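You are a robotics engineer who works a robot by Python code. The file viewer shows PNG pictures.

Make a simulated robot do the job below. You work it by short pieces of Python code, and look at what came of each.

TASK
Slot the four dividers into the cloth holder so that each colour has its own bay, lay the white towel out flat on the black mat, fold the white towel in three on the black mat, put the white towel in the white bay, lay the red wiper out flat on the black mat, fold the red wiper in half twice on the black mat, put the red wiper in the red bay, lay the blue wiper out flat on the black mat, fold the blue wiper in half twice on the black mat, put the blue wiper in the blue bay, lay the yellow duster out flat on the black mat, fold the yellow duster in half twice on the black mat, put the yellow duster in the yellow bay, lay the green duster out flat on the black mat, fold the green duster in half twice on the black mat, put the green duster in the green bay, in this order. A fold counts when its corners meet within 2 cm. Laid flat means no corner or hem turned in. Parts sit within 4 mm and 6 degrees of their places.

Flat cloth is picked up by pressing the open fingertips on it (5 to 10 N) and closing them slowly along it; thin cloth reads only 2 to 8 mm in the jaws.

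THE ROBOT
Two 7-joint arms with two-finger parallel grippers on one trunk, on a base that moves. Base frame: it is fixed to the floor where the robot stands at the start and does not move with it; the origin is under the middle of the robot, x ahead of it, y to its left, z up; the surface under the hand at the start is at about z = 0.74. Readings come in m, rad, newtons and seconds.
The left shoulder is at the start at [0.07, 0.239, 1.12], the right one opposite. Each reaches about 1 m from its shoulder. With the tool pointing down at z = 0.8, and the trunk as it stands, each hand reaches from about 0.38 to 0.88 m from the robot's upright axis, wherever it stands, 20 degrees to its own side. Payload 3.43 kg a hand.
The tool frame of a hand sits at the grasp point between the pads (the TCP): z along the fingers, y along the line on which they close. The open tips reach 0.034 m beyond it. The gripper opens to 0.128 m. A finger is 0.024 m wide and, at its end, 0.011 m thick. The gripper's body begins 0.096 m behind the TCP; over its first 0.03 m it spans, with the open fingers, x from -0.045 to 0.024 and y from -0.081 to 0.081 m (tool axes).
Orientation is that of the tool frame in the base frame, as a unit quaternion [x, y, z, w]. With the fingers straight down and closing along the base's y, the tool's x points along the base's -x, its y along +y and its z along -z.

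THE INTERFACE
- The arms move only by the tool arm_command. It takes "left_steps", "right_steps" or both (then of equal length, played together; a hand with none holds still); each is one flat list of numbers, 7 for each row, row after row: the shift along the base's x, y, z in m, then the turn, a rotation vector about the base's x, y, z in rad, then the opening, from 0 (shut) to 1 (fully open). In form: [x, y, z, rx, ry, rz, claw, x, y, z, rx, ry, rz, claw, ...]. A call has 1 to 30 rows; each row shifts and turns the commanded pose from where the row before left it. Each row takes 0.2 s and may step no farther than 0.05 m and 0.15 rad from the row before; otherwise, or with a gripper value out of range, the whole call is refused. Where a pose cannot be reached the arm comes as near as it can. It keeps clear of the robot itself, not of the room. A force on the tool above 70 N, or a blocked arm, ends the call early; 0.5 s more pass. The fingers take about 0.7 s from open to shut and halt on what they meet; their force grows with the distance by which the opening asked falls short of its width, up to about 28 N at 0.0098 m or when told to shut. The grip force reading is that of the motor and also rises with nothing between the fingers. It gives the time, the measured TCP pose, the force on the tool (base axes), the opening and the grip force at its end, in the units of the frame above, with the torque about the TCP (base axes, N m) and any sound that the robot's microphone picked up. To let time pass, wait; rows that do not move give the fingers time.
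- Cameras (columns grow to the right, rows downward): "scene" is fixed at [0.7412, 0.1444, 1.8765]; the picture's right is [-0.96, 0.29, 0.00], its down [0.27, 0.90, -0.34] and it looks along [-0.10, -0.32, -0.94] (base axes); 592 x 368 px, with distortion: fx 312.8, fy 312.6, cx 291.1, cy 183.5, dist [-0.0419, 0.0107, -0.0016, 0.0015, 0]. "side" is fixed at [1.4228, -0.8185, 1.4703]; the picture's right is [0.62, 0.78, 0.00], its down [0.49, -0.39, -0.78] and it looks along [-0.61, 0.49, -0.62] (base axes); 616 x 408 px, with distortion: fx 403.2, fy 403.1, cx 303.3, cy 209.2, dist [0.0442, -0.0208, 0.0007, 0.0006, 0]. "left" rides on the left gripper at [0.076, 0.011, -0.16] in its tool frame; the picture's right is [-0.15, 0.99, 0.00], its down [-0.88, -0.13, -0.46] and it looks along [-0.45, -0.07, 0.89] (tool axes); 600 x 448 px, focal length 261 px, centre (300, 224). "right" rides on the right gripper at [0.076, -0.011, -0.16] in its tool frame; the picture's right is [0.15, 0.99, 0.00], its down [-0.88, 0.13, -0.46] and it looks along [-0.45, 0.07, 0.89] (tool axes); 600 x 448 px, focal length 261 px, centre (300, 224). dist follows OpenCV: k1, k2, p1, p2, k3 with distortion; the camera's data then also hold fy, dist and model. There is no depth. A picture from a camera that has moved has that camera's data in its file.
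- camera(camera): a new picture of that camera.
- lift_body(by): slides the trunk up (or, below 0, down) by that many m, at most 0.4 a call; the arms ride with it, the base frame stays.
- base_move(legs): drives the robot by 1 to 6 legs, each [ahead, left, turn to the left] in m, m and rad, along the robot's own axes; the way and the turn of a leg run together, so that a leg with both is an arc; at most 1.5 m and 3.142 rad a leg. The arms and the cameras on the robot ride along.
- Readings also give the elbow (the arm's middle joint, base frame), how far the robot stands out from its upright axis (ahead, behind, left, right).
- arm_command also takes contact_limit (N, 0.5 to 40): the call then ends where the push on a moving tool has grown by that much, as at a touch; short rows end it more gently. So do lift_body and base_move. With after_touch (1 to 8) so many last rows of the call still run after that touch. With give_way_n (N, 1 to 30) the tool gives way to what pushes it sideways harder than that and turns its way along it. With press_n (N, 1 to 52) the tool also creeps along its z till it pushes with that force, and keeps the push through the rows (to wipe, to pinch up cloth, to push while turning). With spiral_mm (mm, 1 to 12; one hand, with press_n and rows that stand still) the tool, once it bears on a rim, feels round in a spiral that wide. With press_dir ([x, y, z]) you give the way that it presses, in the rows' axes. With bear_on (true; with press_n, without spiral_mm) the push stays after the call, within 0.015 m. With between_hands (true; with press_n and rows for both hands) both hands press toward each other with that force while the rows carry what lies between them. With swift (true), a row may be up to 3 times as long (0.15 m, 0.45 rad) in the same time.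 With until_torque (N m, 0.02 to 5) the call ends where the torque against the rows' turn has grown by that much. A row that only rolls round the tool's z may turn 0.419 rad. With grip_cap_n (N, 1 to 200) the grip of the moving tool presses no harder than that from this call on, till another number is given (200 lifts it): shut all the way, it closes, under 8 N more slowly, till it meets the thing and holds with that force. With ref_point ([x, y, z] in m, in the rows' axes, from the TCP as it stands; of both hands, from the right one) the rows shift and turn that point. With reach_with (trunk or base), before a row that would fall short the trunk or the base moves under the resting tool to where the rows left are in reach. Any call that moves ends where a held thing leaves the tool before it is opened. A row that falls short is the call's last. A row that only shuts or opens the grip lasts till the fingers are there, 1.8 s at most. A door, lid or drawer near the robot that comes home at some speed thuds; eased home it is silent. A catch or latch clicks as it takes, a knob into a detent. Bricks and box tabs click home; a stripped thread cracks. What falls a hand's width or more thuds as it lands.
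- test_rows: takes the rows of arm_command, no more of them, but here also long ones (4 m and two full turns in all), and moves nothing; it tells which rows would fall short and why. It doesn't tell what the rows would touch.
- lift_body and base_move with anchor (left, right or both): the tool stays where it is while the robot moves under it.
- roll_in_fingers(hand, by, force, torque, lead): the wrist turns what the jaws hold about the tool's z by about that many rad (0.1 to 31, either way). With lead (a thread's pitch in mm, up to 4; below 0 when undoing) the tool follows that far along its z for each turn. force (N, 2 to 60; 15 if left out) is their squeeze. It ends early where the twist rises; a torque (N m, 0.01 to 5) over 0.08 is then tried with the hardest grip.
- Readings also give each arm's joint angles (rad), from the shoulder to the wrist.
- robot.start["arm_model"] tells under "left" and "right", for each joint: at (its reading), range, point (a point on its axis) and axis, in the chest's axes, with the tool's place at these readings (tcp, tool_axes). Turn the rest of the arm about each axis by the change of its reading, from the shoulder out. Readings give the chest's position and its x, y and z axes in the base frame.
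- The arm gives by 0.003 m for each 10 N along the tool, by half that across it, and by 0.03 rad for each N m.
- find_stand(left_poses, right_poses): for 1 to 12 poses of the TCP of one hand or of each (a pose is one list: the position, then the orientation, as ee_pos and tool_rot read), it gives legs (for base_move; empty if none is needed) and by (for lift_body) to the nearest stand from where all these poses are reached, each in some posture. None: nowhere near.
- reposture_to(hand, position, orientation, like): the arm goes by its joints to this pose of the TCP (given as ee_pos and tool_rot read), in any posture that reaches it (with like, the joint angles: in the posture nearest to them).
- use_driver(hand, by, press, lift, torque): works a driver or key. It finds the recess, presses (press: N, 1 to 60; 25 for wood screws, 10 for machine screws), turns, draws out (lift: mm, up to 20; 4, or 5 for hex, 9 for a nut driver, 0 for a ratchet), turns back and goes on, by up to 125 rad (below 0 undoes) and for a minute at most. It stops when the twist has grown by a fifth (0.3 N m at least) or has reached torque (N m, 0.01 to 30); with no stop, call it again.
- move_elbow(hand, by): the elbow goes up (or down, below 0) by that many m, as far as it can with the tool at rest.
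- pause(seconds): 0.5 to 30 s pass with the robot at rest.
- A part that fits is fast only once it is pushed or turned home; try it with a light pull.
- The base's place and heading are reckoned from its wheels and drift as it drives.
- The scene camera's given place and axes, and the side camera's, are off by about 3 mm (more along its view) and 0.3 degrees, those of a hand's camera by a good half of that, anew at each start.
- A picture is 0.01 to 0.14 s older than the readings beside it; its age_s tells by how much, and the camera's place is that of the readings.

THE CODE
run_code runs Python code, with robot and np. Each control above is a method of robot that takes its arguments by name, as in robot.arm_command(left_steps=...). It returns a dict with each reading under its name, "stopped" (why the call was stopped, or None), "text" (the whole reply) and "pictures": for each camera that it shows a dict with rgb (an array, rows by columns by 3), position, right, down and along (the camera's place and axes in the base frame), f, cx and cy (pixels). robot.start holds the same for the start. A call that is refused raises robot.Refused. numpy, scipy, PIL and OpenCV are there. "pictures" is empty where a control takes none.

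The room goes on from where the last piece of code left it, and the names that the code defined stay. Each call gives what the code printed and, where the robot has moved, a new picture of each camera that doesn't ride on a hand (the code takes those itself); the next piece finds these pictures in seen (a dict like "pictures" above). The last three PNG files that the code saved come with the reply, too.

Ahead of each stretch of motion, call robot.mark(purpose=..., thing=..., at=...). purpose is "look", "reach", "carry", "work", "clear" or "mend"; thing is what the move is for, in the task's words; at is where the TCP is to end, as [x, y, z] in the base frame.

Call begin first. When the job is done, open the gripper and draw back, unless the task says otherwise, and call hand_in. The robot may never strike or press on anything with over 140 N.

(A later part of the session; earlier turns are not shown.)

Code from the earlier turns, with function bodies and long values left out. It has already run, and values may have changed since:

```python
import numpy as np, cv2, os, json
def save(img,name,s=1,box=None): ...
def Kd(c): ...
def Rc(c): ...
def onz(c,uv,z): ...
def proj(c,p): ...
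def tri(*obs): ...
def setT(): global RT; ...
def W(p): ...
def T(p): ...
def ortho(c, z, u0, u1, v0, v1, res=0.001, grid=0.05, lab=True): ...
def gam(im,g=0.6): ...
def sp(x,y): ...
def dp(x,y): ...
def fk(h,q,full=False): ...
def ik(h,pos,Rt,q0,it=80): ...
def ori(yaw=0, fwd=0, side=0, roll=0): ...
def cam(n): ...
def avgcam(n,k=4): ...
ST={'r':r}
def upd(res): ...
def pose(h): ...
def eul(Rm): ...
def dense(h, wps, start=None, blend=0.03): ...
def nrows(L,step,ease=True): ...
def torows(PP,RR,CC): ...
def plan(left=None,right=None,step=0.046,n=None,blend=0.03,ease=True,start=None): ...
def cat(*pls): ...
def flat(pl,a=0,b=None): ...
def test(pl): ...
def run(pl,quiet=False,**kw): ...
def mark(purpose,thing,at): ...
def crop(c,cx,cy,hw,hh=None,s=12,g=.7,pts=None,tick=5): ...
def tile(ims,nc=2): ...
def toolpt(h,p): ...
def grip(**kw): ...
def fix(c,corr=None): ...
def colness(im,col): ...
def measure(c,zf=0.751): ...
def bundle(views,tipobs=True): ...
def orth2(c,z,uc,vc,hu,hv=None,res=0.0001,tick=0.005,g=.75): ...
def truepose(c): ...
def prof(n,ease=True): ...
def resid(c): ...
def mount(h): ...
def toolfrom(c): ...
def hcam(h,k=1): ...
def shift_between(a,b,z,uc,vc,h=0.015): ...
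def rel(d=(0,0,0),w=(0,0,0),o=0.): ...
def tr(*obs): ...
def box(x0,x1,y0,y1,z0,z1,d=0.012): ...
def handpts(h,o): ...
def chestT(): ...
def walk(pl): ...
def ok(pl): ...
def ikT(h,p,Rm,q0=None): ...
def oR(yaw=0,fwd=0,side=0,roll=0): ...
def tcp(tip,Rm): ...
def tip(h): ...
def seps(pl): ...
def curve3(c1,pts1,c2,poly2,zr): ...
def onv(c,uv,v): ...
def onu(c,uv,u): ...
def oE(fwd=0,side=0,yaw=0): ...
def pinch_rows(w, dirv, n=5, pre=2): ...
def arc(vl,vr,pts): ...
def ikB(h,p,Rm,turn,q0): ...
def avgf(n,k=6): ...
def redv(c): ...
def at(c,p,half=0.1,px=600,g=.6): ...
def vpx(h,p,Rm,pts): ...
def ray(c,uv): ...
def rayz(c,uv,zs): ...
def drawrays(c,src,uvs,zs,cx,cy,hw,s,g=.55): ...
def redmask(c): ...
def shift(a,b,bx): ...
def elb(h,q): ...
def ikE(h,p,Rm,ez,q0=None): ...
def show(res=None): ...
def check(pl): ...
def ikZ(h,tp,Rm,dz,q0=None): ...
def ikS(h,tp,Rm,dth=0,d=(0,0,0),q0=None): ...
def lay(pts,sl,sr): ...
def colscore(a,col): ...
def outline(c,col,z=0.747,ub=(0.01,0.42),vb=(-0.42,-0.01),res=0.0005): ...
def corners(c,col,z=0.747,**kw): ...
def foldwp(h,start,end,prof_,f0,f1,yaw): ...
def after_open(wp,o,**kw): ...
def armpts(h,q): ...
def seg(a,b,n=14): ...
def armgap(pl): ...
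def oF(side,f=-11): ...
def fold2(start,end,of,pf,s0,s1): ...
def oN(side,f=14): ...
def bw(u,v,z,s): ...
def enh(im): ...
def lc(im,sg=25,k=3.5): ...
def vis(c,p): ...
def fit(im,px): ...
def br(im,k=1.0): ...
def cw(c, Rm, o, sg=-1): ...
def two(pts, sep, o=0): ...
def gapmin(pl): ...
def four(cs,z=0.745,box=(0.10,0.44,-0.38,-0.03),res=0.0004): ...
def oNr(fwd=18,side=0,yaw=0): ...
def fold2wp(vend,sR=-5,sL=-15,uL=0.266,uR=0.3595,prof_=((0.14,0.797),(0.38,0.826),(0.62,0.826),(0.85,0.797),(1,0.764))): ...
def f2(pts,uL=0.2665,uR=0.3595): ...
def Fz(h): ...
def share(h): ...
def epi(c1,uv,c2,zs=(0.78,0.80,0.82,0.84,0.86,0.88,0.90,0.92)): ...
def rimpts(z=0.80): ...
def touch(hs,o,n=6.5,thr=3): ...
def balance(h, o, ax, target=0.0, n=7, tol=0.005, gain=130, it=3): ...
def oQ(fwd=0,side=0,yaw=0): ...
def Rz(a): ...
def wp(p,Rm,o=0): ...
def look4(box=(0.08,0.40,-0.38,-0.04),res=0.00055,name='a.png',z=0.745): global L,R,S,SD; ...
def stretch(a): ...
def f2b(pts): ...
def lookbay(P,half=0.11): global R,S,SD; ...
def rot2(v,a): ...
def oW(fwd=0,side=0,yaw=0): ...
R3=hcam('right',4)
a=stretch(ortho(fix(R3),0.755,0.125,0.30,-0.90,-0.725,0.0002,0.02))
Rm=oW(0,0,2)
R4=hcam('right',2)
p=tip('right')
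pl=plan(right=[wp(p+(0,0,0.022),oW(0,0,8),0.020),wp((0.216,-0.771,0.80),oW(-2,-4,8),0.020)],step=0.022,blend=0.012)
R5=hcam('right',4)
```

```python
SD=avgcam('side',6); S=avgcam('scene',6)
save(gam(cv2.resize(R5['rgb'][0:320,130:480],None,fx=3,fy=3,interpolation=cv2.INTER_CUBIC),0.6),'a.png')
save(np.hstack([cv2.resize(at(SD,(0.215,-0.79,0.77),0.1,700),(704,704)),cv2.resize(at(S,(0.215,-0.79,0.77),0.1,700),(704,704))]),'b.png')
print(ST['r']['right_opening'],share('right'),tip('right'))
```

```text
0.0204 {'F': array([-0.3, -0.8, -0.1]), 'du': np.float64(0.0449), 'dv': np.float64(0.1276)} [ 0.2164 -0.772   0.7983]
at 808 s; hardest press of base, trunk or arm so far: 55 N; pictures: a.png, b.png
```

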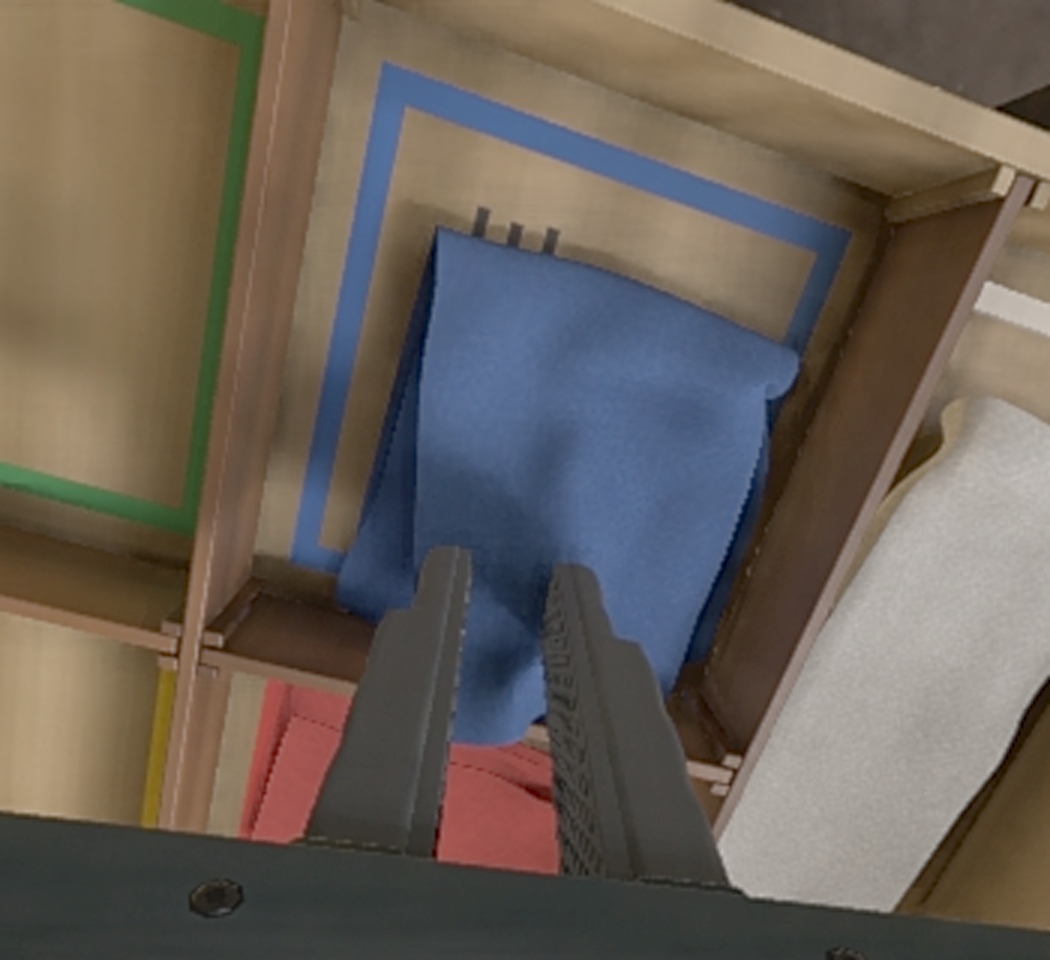

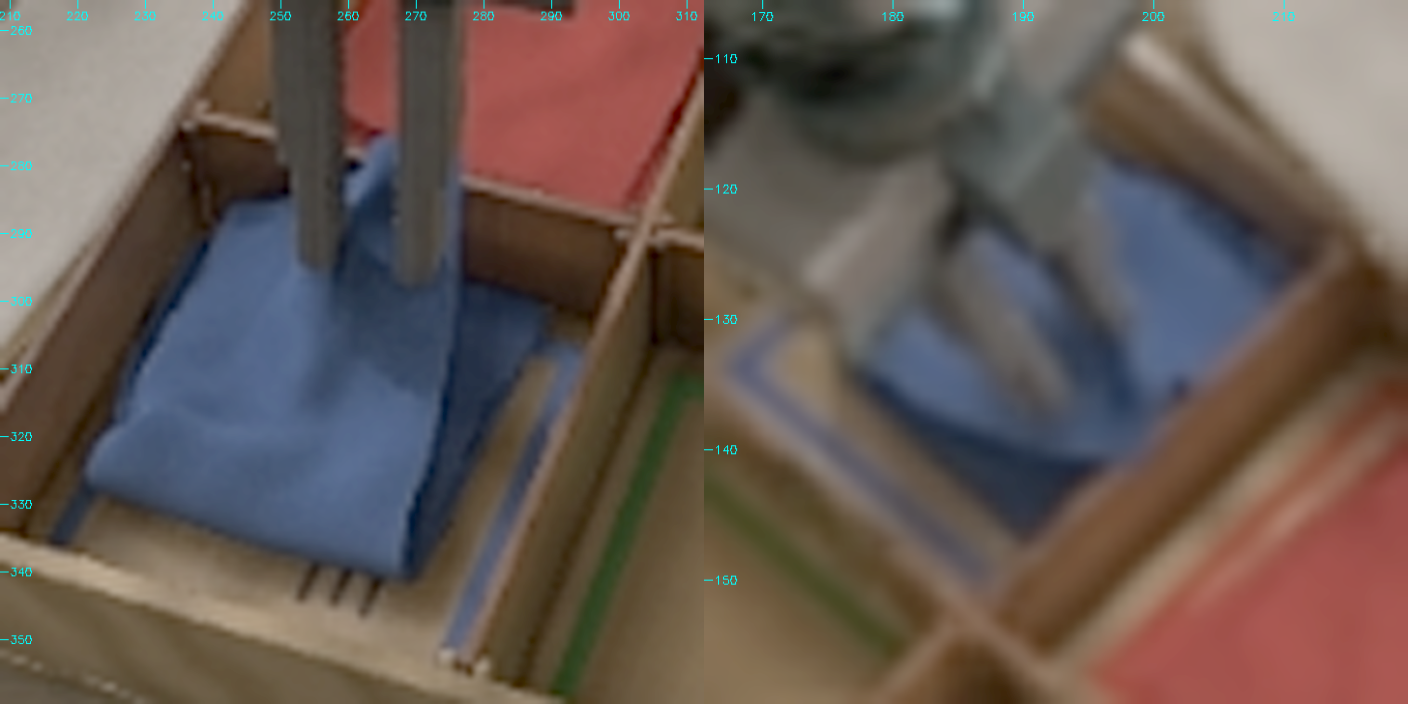

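```python
R5=hcam('right',6); SD=avgcam('side',10); L=hcam('left',4)
a=stretch(crop(R5,290,205,45,55,s=8,g=.8)); b=stretch(crop(SD,267,293,18,22,s=20,g=.8))
save(np.hstack([a,b]),'a.png')
save(at(L,(0.215,-0.77,0.79),0.08,700),'b.png')
p,Rm=pose('right'); t=tip('right')
for sy in (-1,1):
    for sx in (-1,1):
        q=t+Rm[:,1]*sy*0.010+Rm[:,0]*sx*0.012
        print(sy,sx,q.round(4),proj(fix(R5),W(q)).round(1),proj(SD,W(q)).round(1))
```

```text
-1 -1 [ 0.2246 -0.7588  0.7971] [283.8 207.5] [270.5 290.6]
-1 1 [ 0.228  -0.7825  0.7987] [287.7 179.2] [267.8 298.9]
1 -1 [ 0.2048 -0.7616  0.7979] [308.1 210.8] [261.4 289.1]
1 1 [ 0.2082 -0.7853  0.7995] [313.2 183. ] [258.5 297.3]
at 808 s; hardest press of base, trunk or arm so far: 55 N; pictures: a.png, b.png
```

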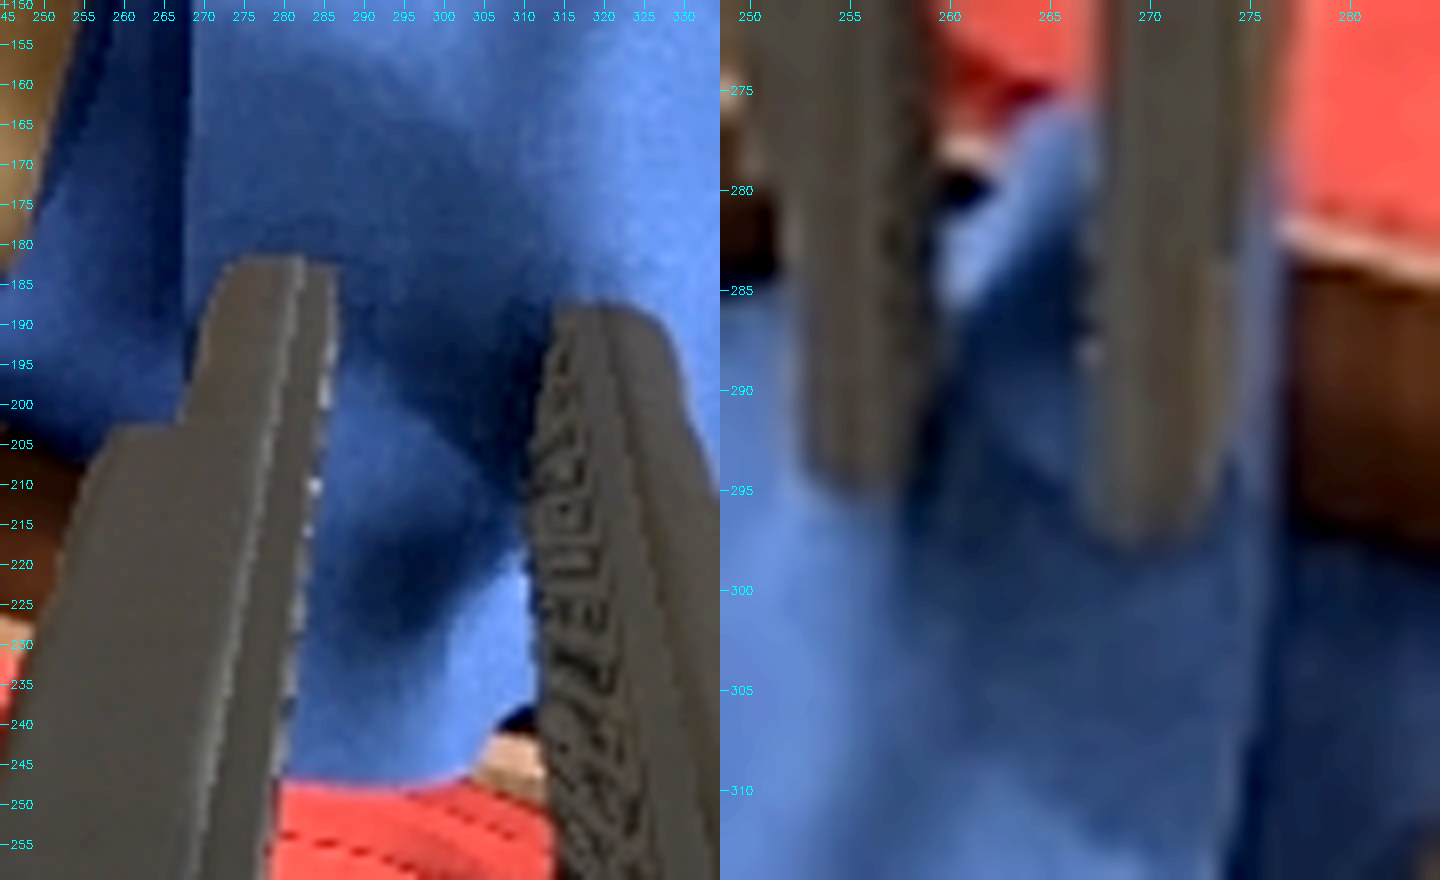

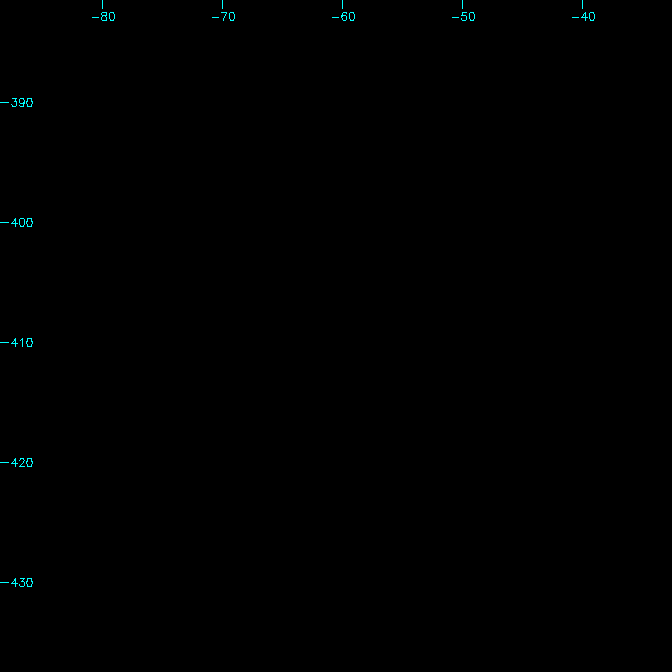

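```python
Rm=oW(5,0,8)
pl=plan(right=[wp((0.230,-0.786,0.779),oW(2,-2,8),0.020),wp((0.241,-0.789,0.764),Rm,0.020),wp((0.2415,-0.7835,0.758),Rm,0.020)],step=0.012,blend=0.008)
print(ok(pl),len(pl['right']))
mark('mend','blue wiper',tcp((0.2415,-0.7835,0.755),Rm))
run(pl,quiet=True)
R4=hcam('right',3); SD=avgcam('side',6)
print(tip('right').round(4),share('right'))
save(stretch(ortho(fix(R4),0.755,0.125,0.30,-0.90,-0.725,0.0002,0.02)),'a.png')
save(at(SD,(0.215,-0.79,0.77),0.1,700),'b.png')
```

```text
hands apart (0.583, 0) max u {'left': 0.239, 'right': 0.316} body z {'left': 0.957, 'right': 0.88} finger z {'left': 0.842, 'right': 0.756}
 | right elbow z>=1.05 margin (0.35, 6) q [ 1.11  1.29 -1.21  1.68 -1.72  1.43  1.8 ]
rows 6 | every row is in reach
True 6
[ 0.2413 -0.7832  0.7586] {'F': array([-0. ,  0.5, -0.4]), 'du': np.float64(0.0359), 'dv': np.float64(0.1044)}
at 810 s; hardest press of base, trunk or arm so far: 55 N; pictures: scene, side, a.png, b.png
```

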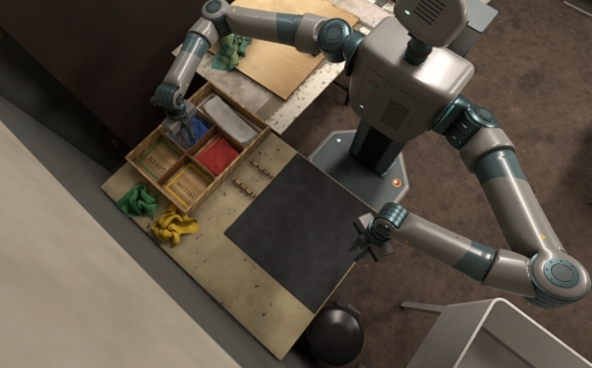

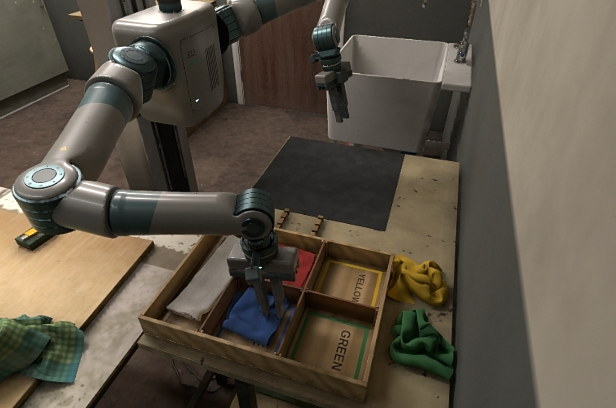

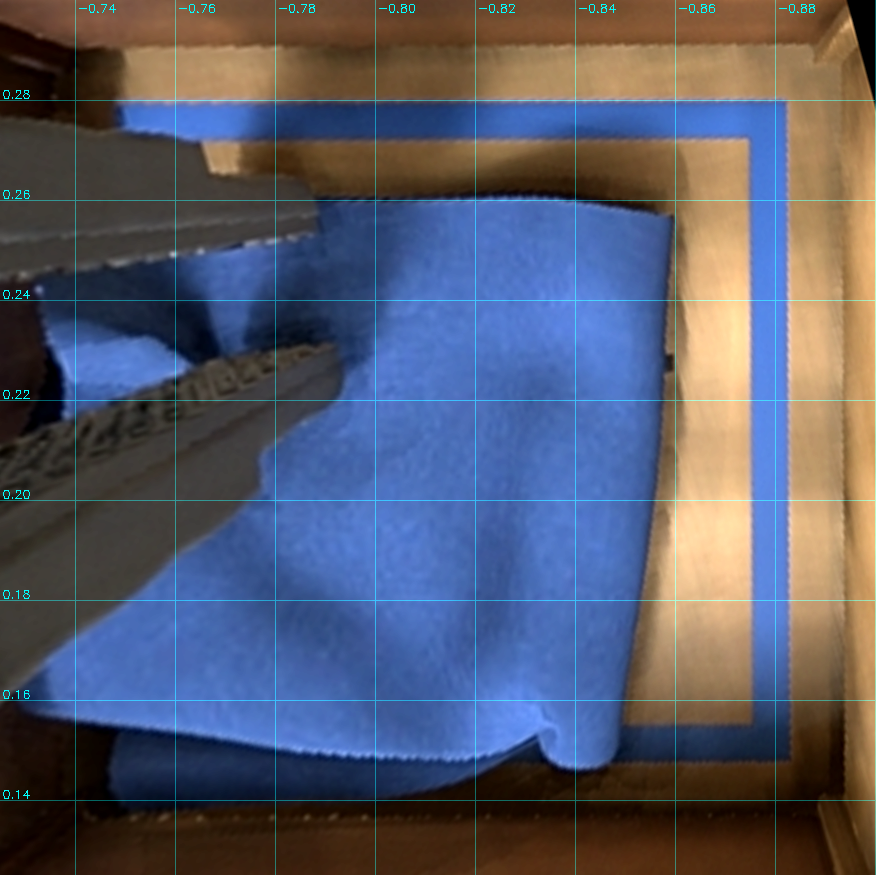

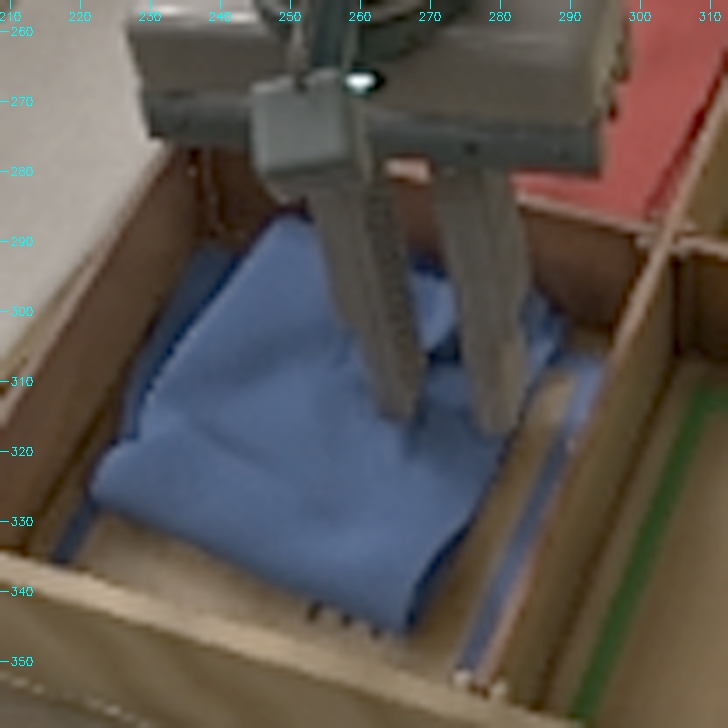

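```python
touch(['right'],0.020,n=3.5,thr=2)
R6=hcam('right',2)
p,Rm=pose('right'); y=Rm[:,1]*np.sign(Rm[0,1])
rows=[rel(y*0.0025,o=0.020+0.005*(i+1)) for i in range(3)]+[rel(o=0.035)]
run({'right':rows},quiet=True,press_n=3.5,press_dir=[0,0,-1])
R7=hcam('right',3); SD=avgcam('side',6)
print(tip('right').round(4),share('right'),ST['r']['right_opening'])
save(np.hstack([stretch(crop(c,295,205,55,55,s=6,g=.8)) for c in (R6,R7)]),'c.png')
save(stretch(ortho(fix(R7),0.755,0.125,0.30,-0.90,-0.725,0.0002,0.02)),'a.png')
save(at(SD,(0.235,-0.77,0.76),0.06,700),'b.png')
```

```text
right {'F': array([0.3, 0.4, 4.8]), 'du': np.float64(-0.0262), 'dv': np.float64(0.0056)} [ 0.2413 -0.7829  0.7525]
[ 0.2466 -0.7824  0.7532] {'F': array([-2.1,  0.4,  4. ]), 'du': np.float64(-0.016), 'dv': np.float64(-0.0015)} 0.0353
at 813 s; hardest press of base, trunk or arm so far: 55 N; pictures: scene, side, c.png, a.png, b.png
```

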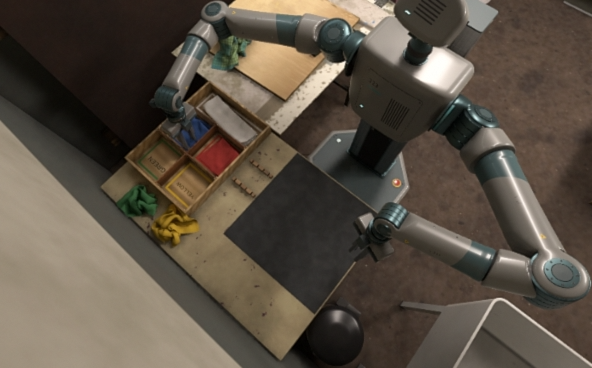

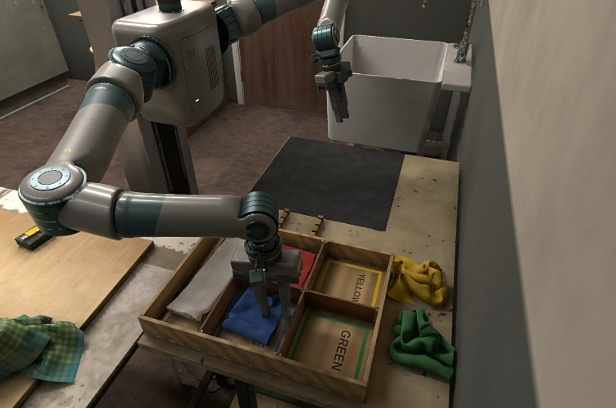

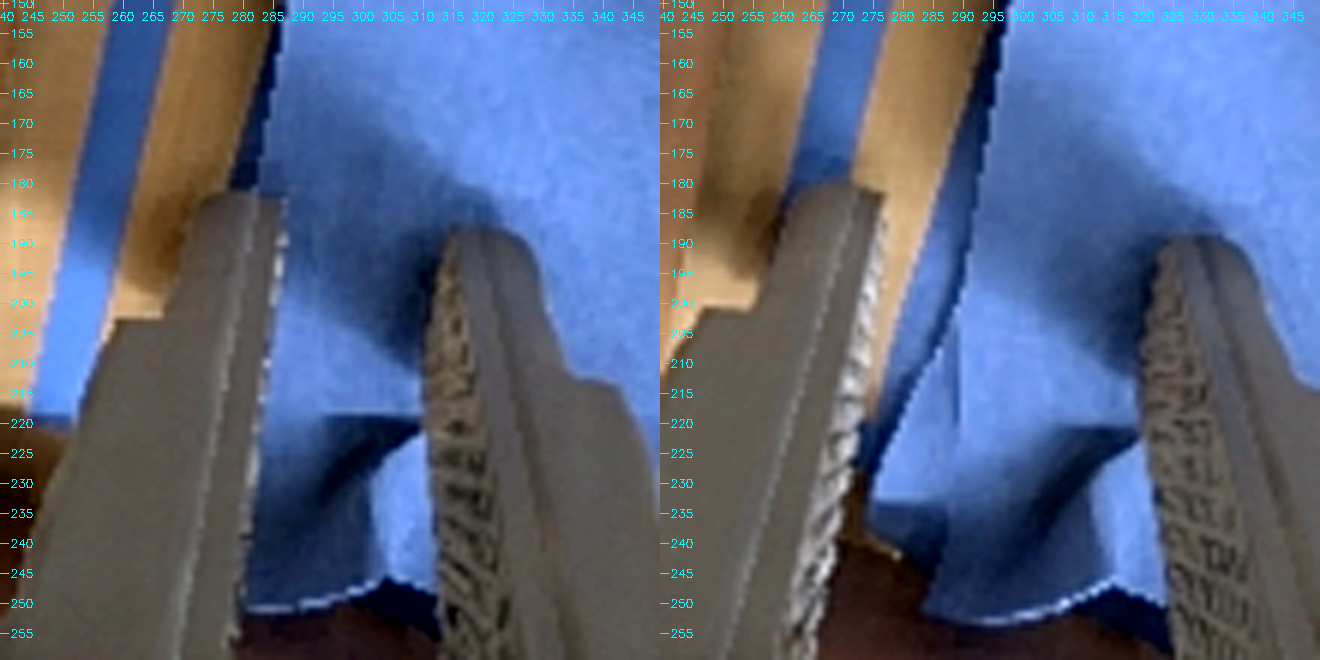

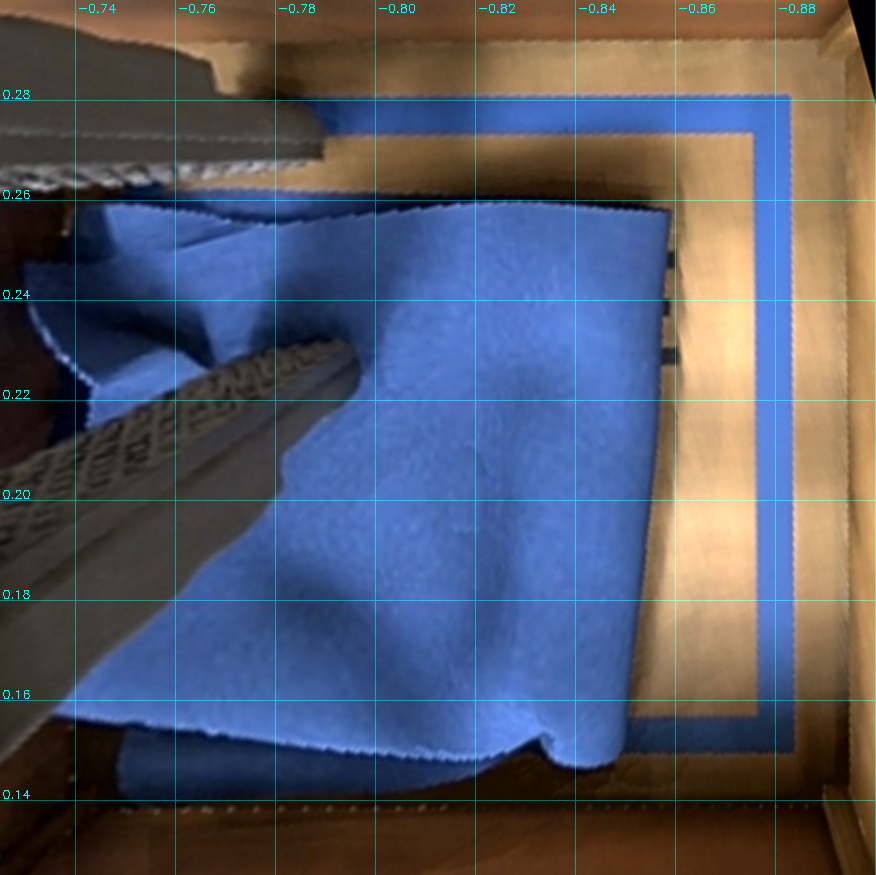

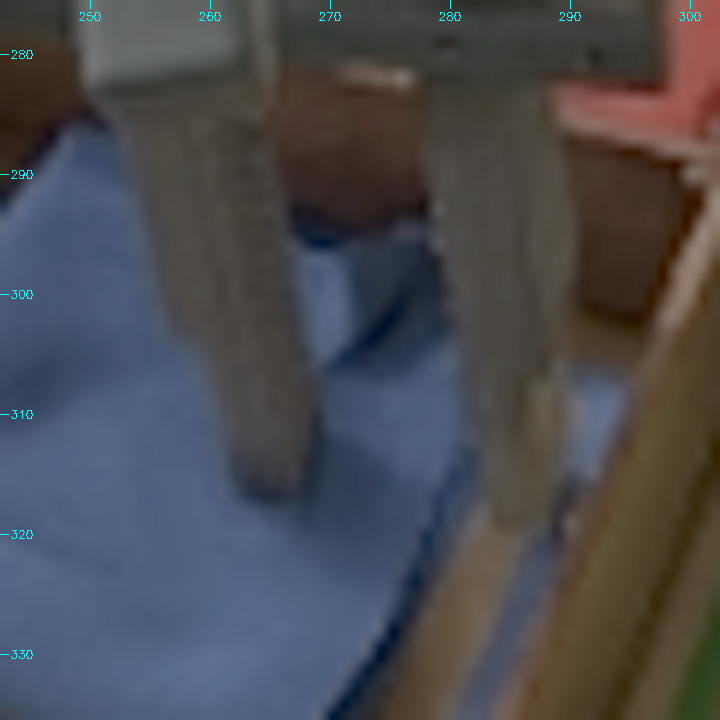

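```python
run({'right':[rel((-0.001,0,0.004),o=0.035),rel((0,0,0.005),o=0.035),rel(o=0.035)]},quiet=True)
R8=hcam('right',4); SD2=avgcam('side',6)
print(tip('right').round(4),share('right'),ST['r']['right_opening'])
save(np.hstack([stretch(crop(c,305,205,55,55,s=6,g=.8)) for c in (R7,R8)]),'c.png')
save(stretch(ortho(fix(R8),0.755,0.125,0.30,-0.90,-0.725,0.0002,0.02)),'a.png')
save(np.hstack([at(c,(0.235,-0.77,0.76),0.06,700) for c in (SD,SD2)]),'b.png')
```

```text
[ 0.2465 -0.7819  0.7598] {'F': array([ 0.3, -0.8,  0.8]), 'du': np.float64(-0.0264), 'dv': np.float64(0.0405)} 0.0347
at 814 s; hardest press of base, trunk or arm so far: 55 N; pictures: scene, side, c.png, a.png, b.png
```

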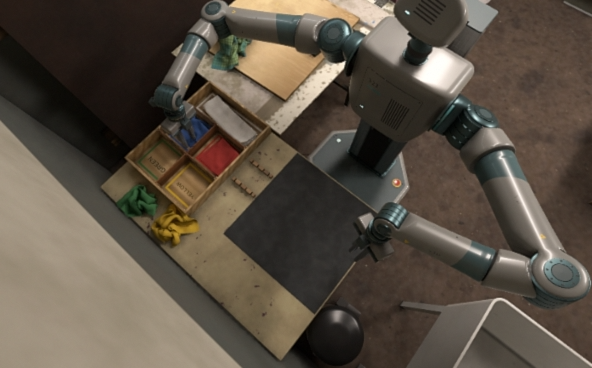

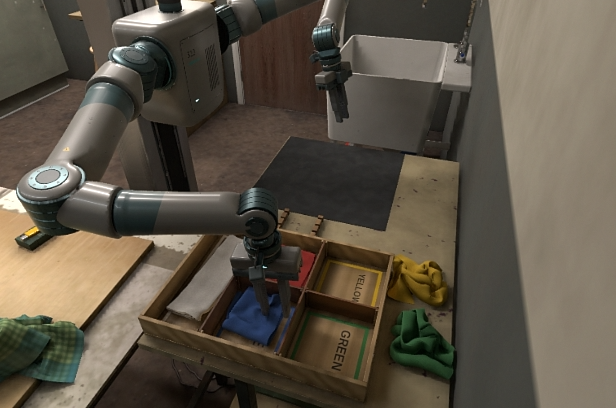

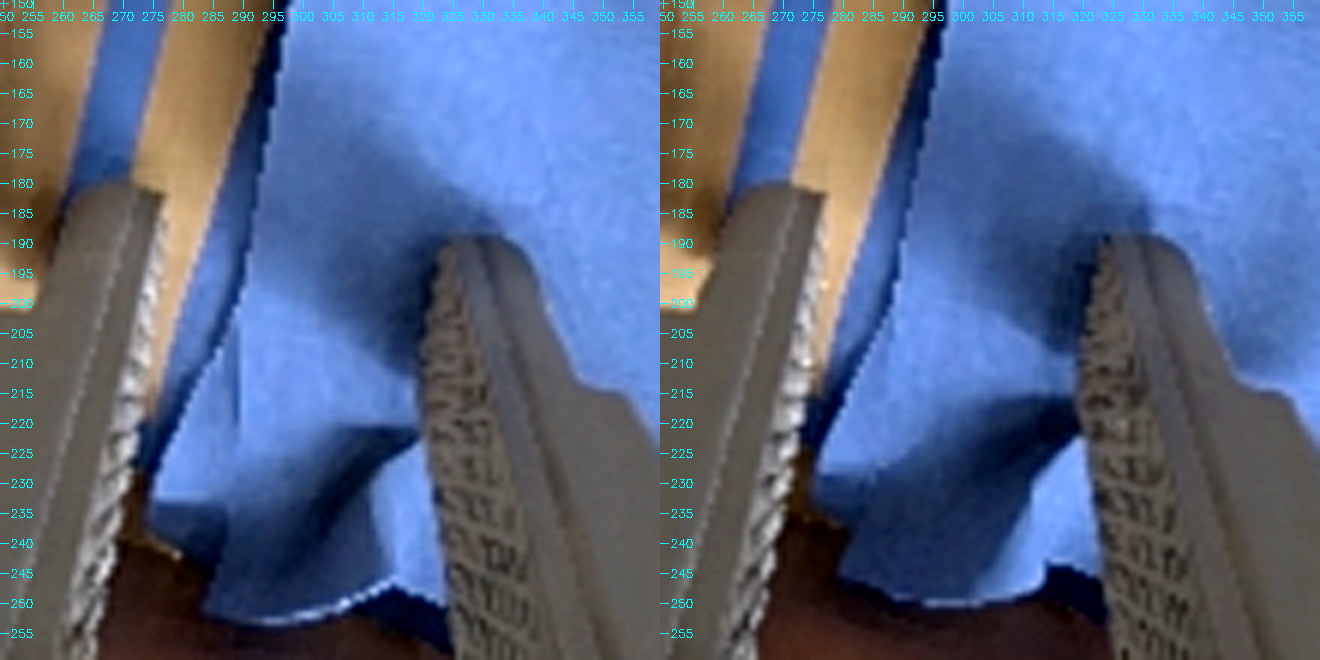

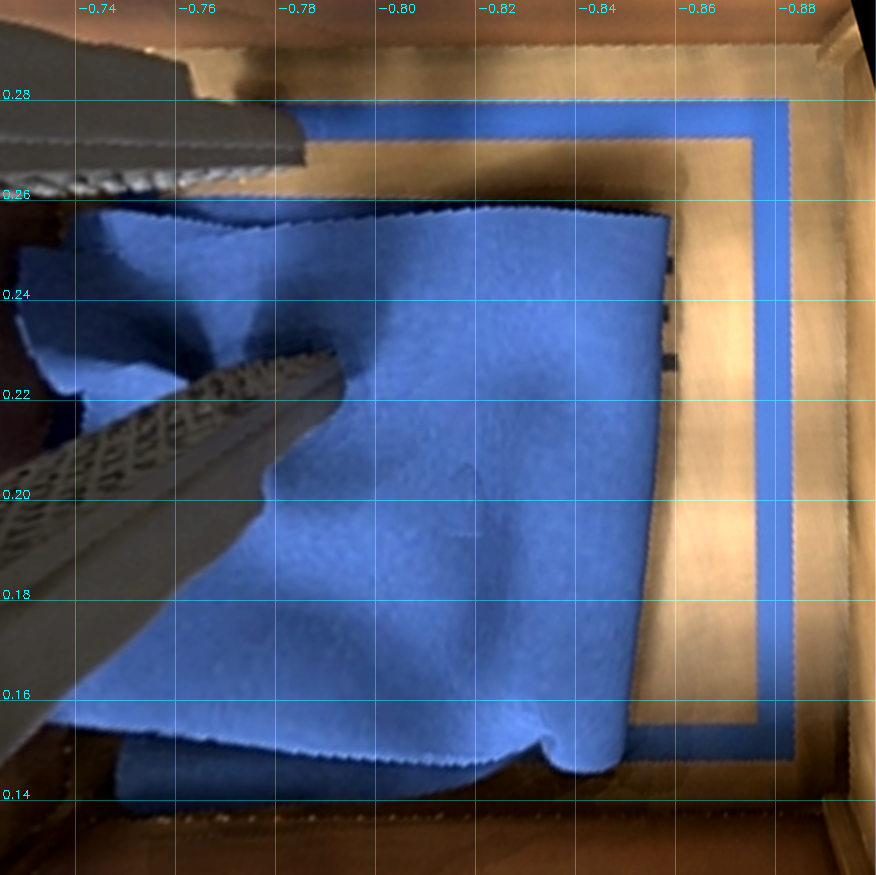

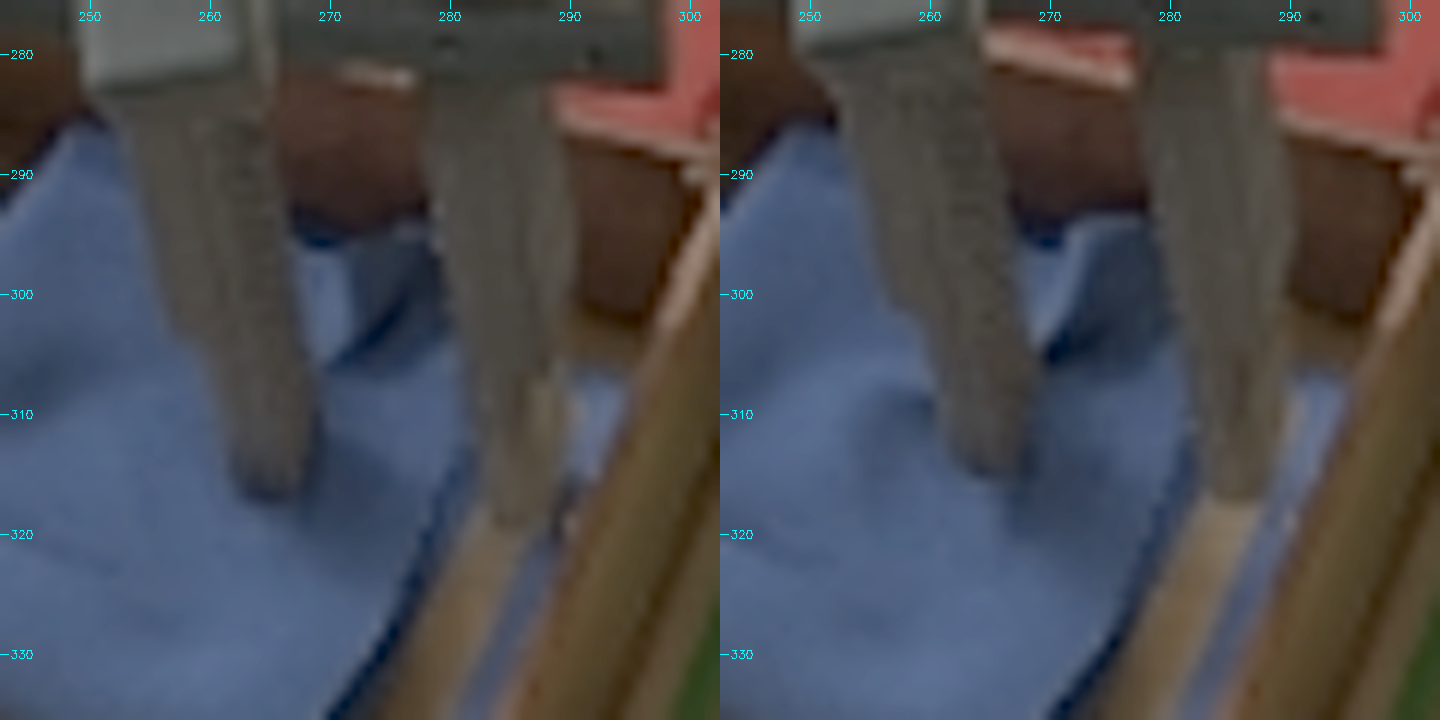

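```python
p,Rm=pose('right'); t=tip('right'); y=Rm[:,1]*np.sign(Rm[0,1]); npad=t-y*0.0175
def aboutnear(f,o,z):
    Rn=oW(f,0,8); yn=Rn[:,1]*np.sign(Rn[0,1]); q=npad.copy(); q[2]=z
    return wp(q+yn*o/2,Rn,o)
pl=cat(plan(right=[aboutnear(6,0.012,npad[2])],n=4))
run(pl,quiet=True)
pl=plan(right=[aboutnear(-8,0.012,0.7595)],n=3); print(ok(pl))
run(pl,quiet=True)
touch(['right'],0.012,n=4,thr=2.5)
R6=hcam('right',3); SD=avgcam('side',6)
save(stretch(crop(R6,305,205,55,55,s=6,g=.8)),'c.png')
save(stretch(ortho(fix(R6),0.755,0.125,0.30,-0.90,-0.725,0.0002,0.02)),'a.png')
save(at(SD,(0.235,-0.77,0.76),0.06,700),'b.png')
```

```text
hands apart (0.613, 2) max u {'left': 0.239, 'right': 0.349} body z {'left': 0.958, 'right': 0.876} finger z {'left': 0.843, 'right': 0.756}
 | right elbow z>=1.04 margin (0.33, 6) q [ 1.17  1.16 -1.22  1.52 -1.7   1.68  1.76]
rows 3 | every row is in reach
True
right {'F': array([-0.2,  0.4,  4.7]), 'du': np.float64(0.0073), 'dv': np.float64(-0.0002)} [ 0.2344 -0.7828  0.7525]
at 818 s; hardest press of base, trunk or arm so far: 55 N; pictures: scene, side, c.png, a.png, b.png
```

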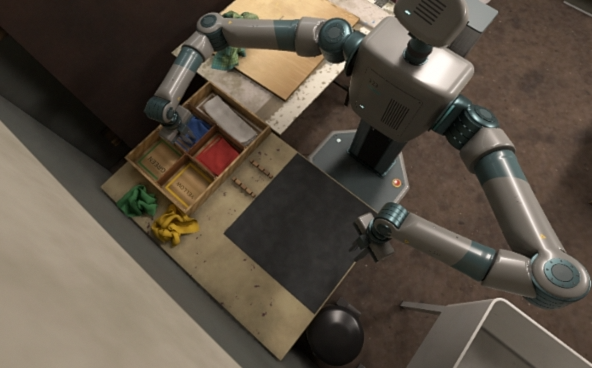

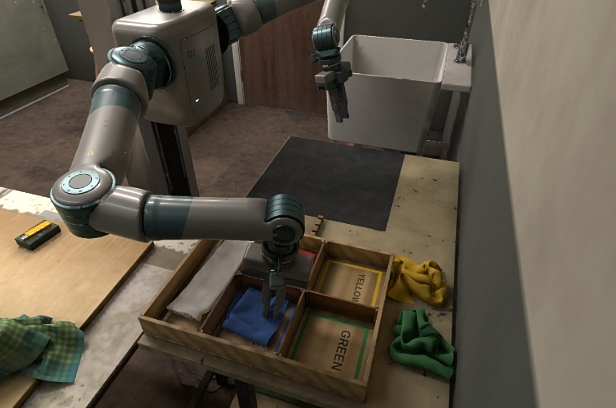

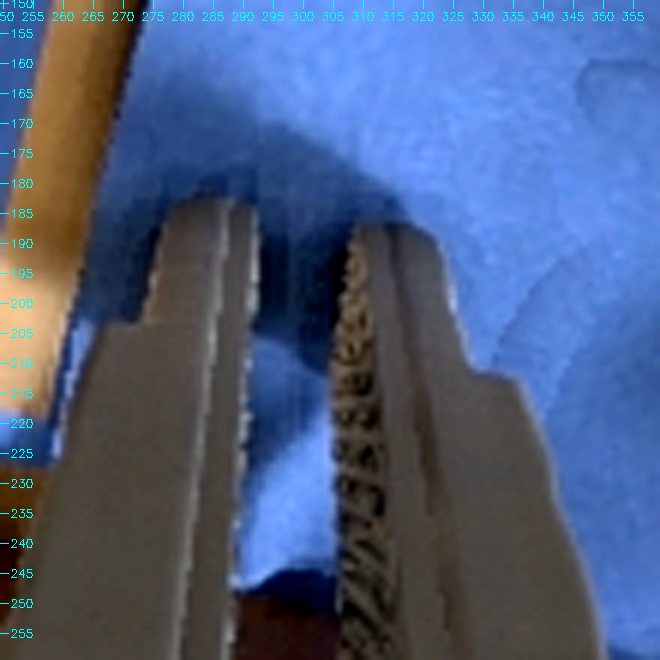

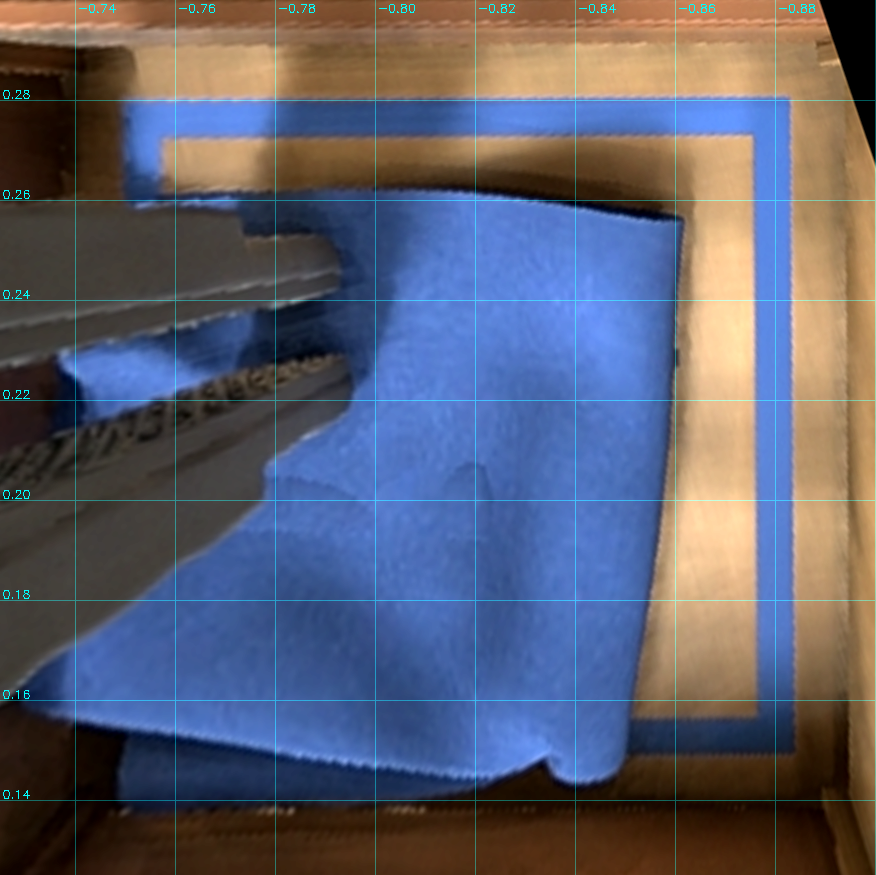

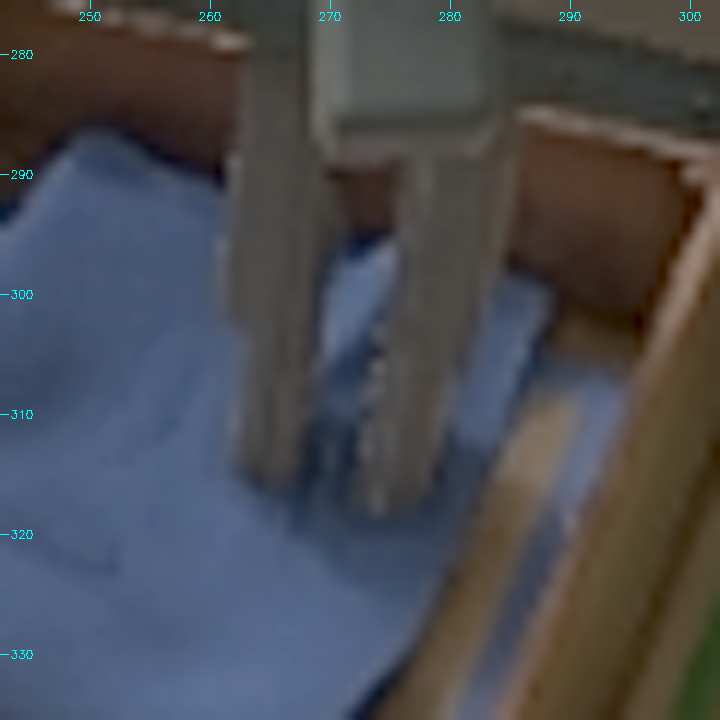

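```python
p,Rm=pose('right'); t=tip('right'); y=Rm[:,1]*np.sign(Rm[0,1]); fp=t+y*(0.006+0.006)
def aboutfar(f,o):
    Rn=oW(f,0,8); yn=Rn[:,1]*np.sign(Rn[0,1])
    return wp(fp-yn*(o/2+0.006),Rn,o)
pl=cat(plan(right=[aboutfar(-14,0.025)],n=4,ease=False),{'right':[rel(o=0.025)]}); print(ok(pl))
run(pl,quiet=True,press_n=4.5,press_dir=[0,0,-1])
print(tip('right').round(4),share('right'),ST['r']['right_opening'])
R7=hcam('right',3); SD2=avgcam('side',6)
save(np.hstack([stretch(crop(c,305,205,55,55,s=6,g=.8)) for c in (R6,R7)]),'c.png')
save(stretch(ortho(fix(R7),0.755,0.125,0.30,-0.90,-0.725,0.0002,0.02)),'a.png')
save(np.hstack([at(c,(0.235,-0.77,0.76),0.06,700) for c in (SD,SD2)]),'b.png')
```

```text
hands apart (0.611, 0) max u {'left': 0.239, 'right': 0.361} body z {'left': 0.958, 'right': 0.861} finger z {'left': 0.843, 'right': 0.749}
 | right elbow z>=1.04 margin (0.23, 6) q [ 1.19  1.11 -1.24  1.44 -1.69  1.78  1.74]
rows 5 | every row is in reach
True
[ 0.2309 -0.7832  0.7558] {'F': array([ 3.1, -0.2,  5.1]), 'du': np.float64(0.021), 'dv': np.float64(0.0066)} 0.0249
at 819 s; hardest press of base, trunk or arm so far: 55 N; pictures: scene, side, c.png, a.png, b.png
```

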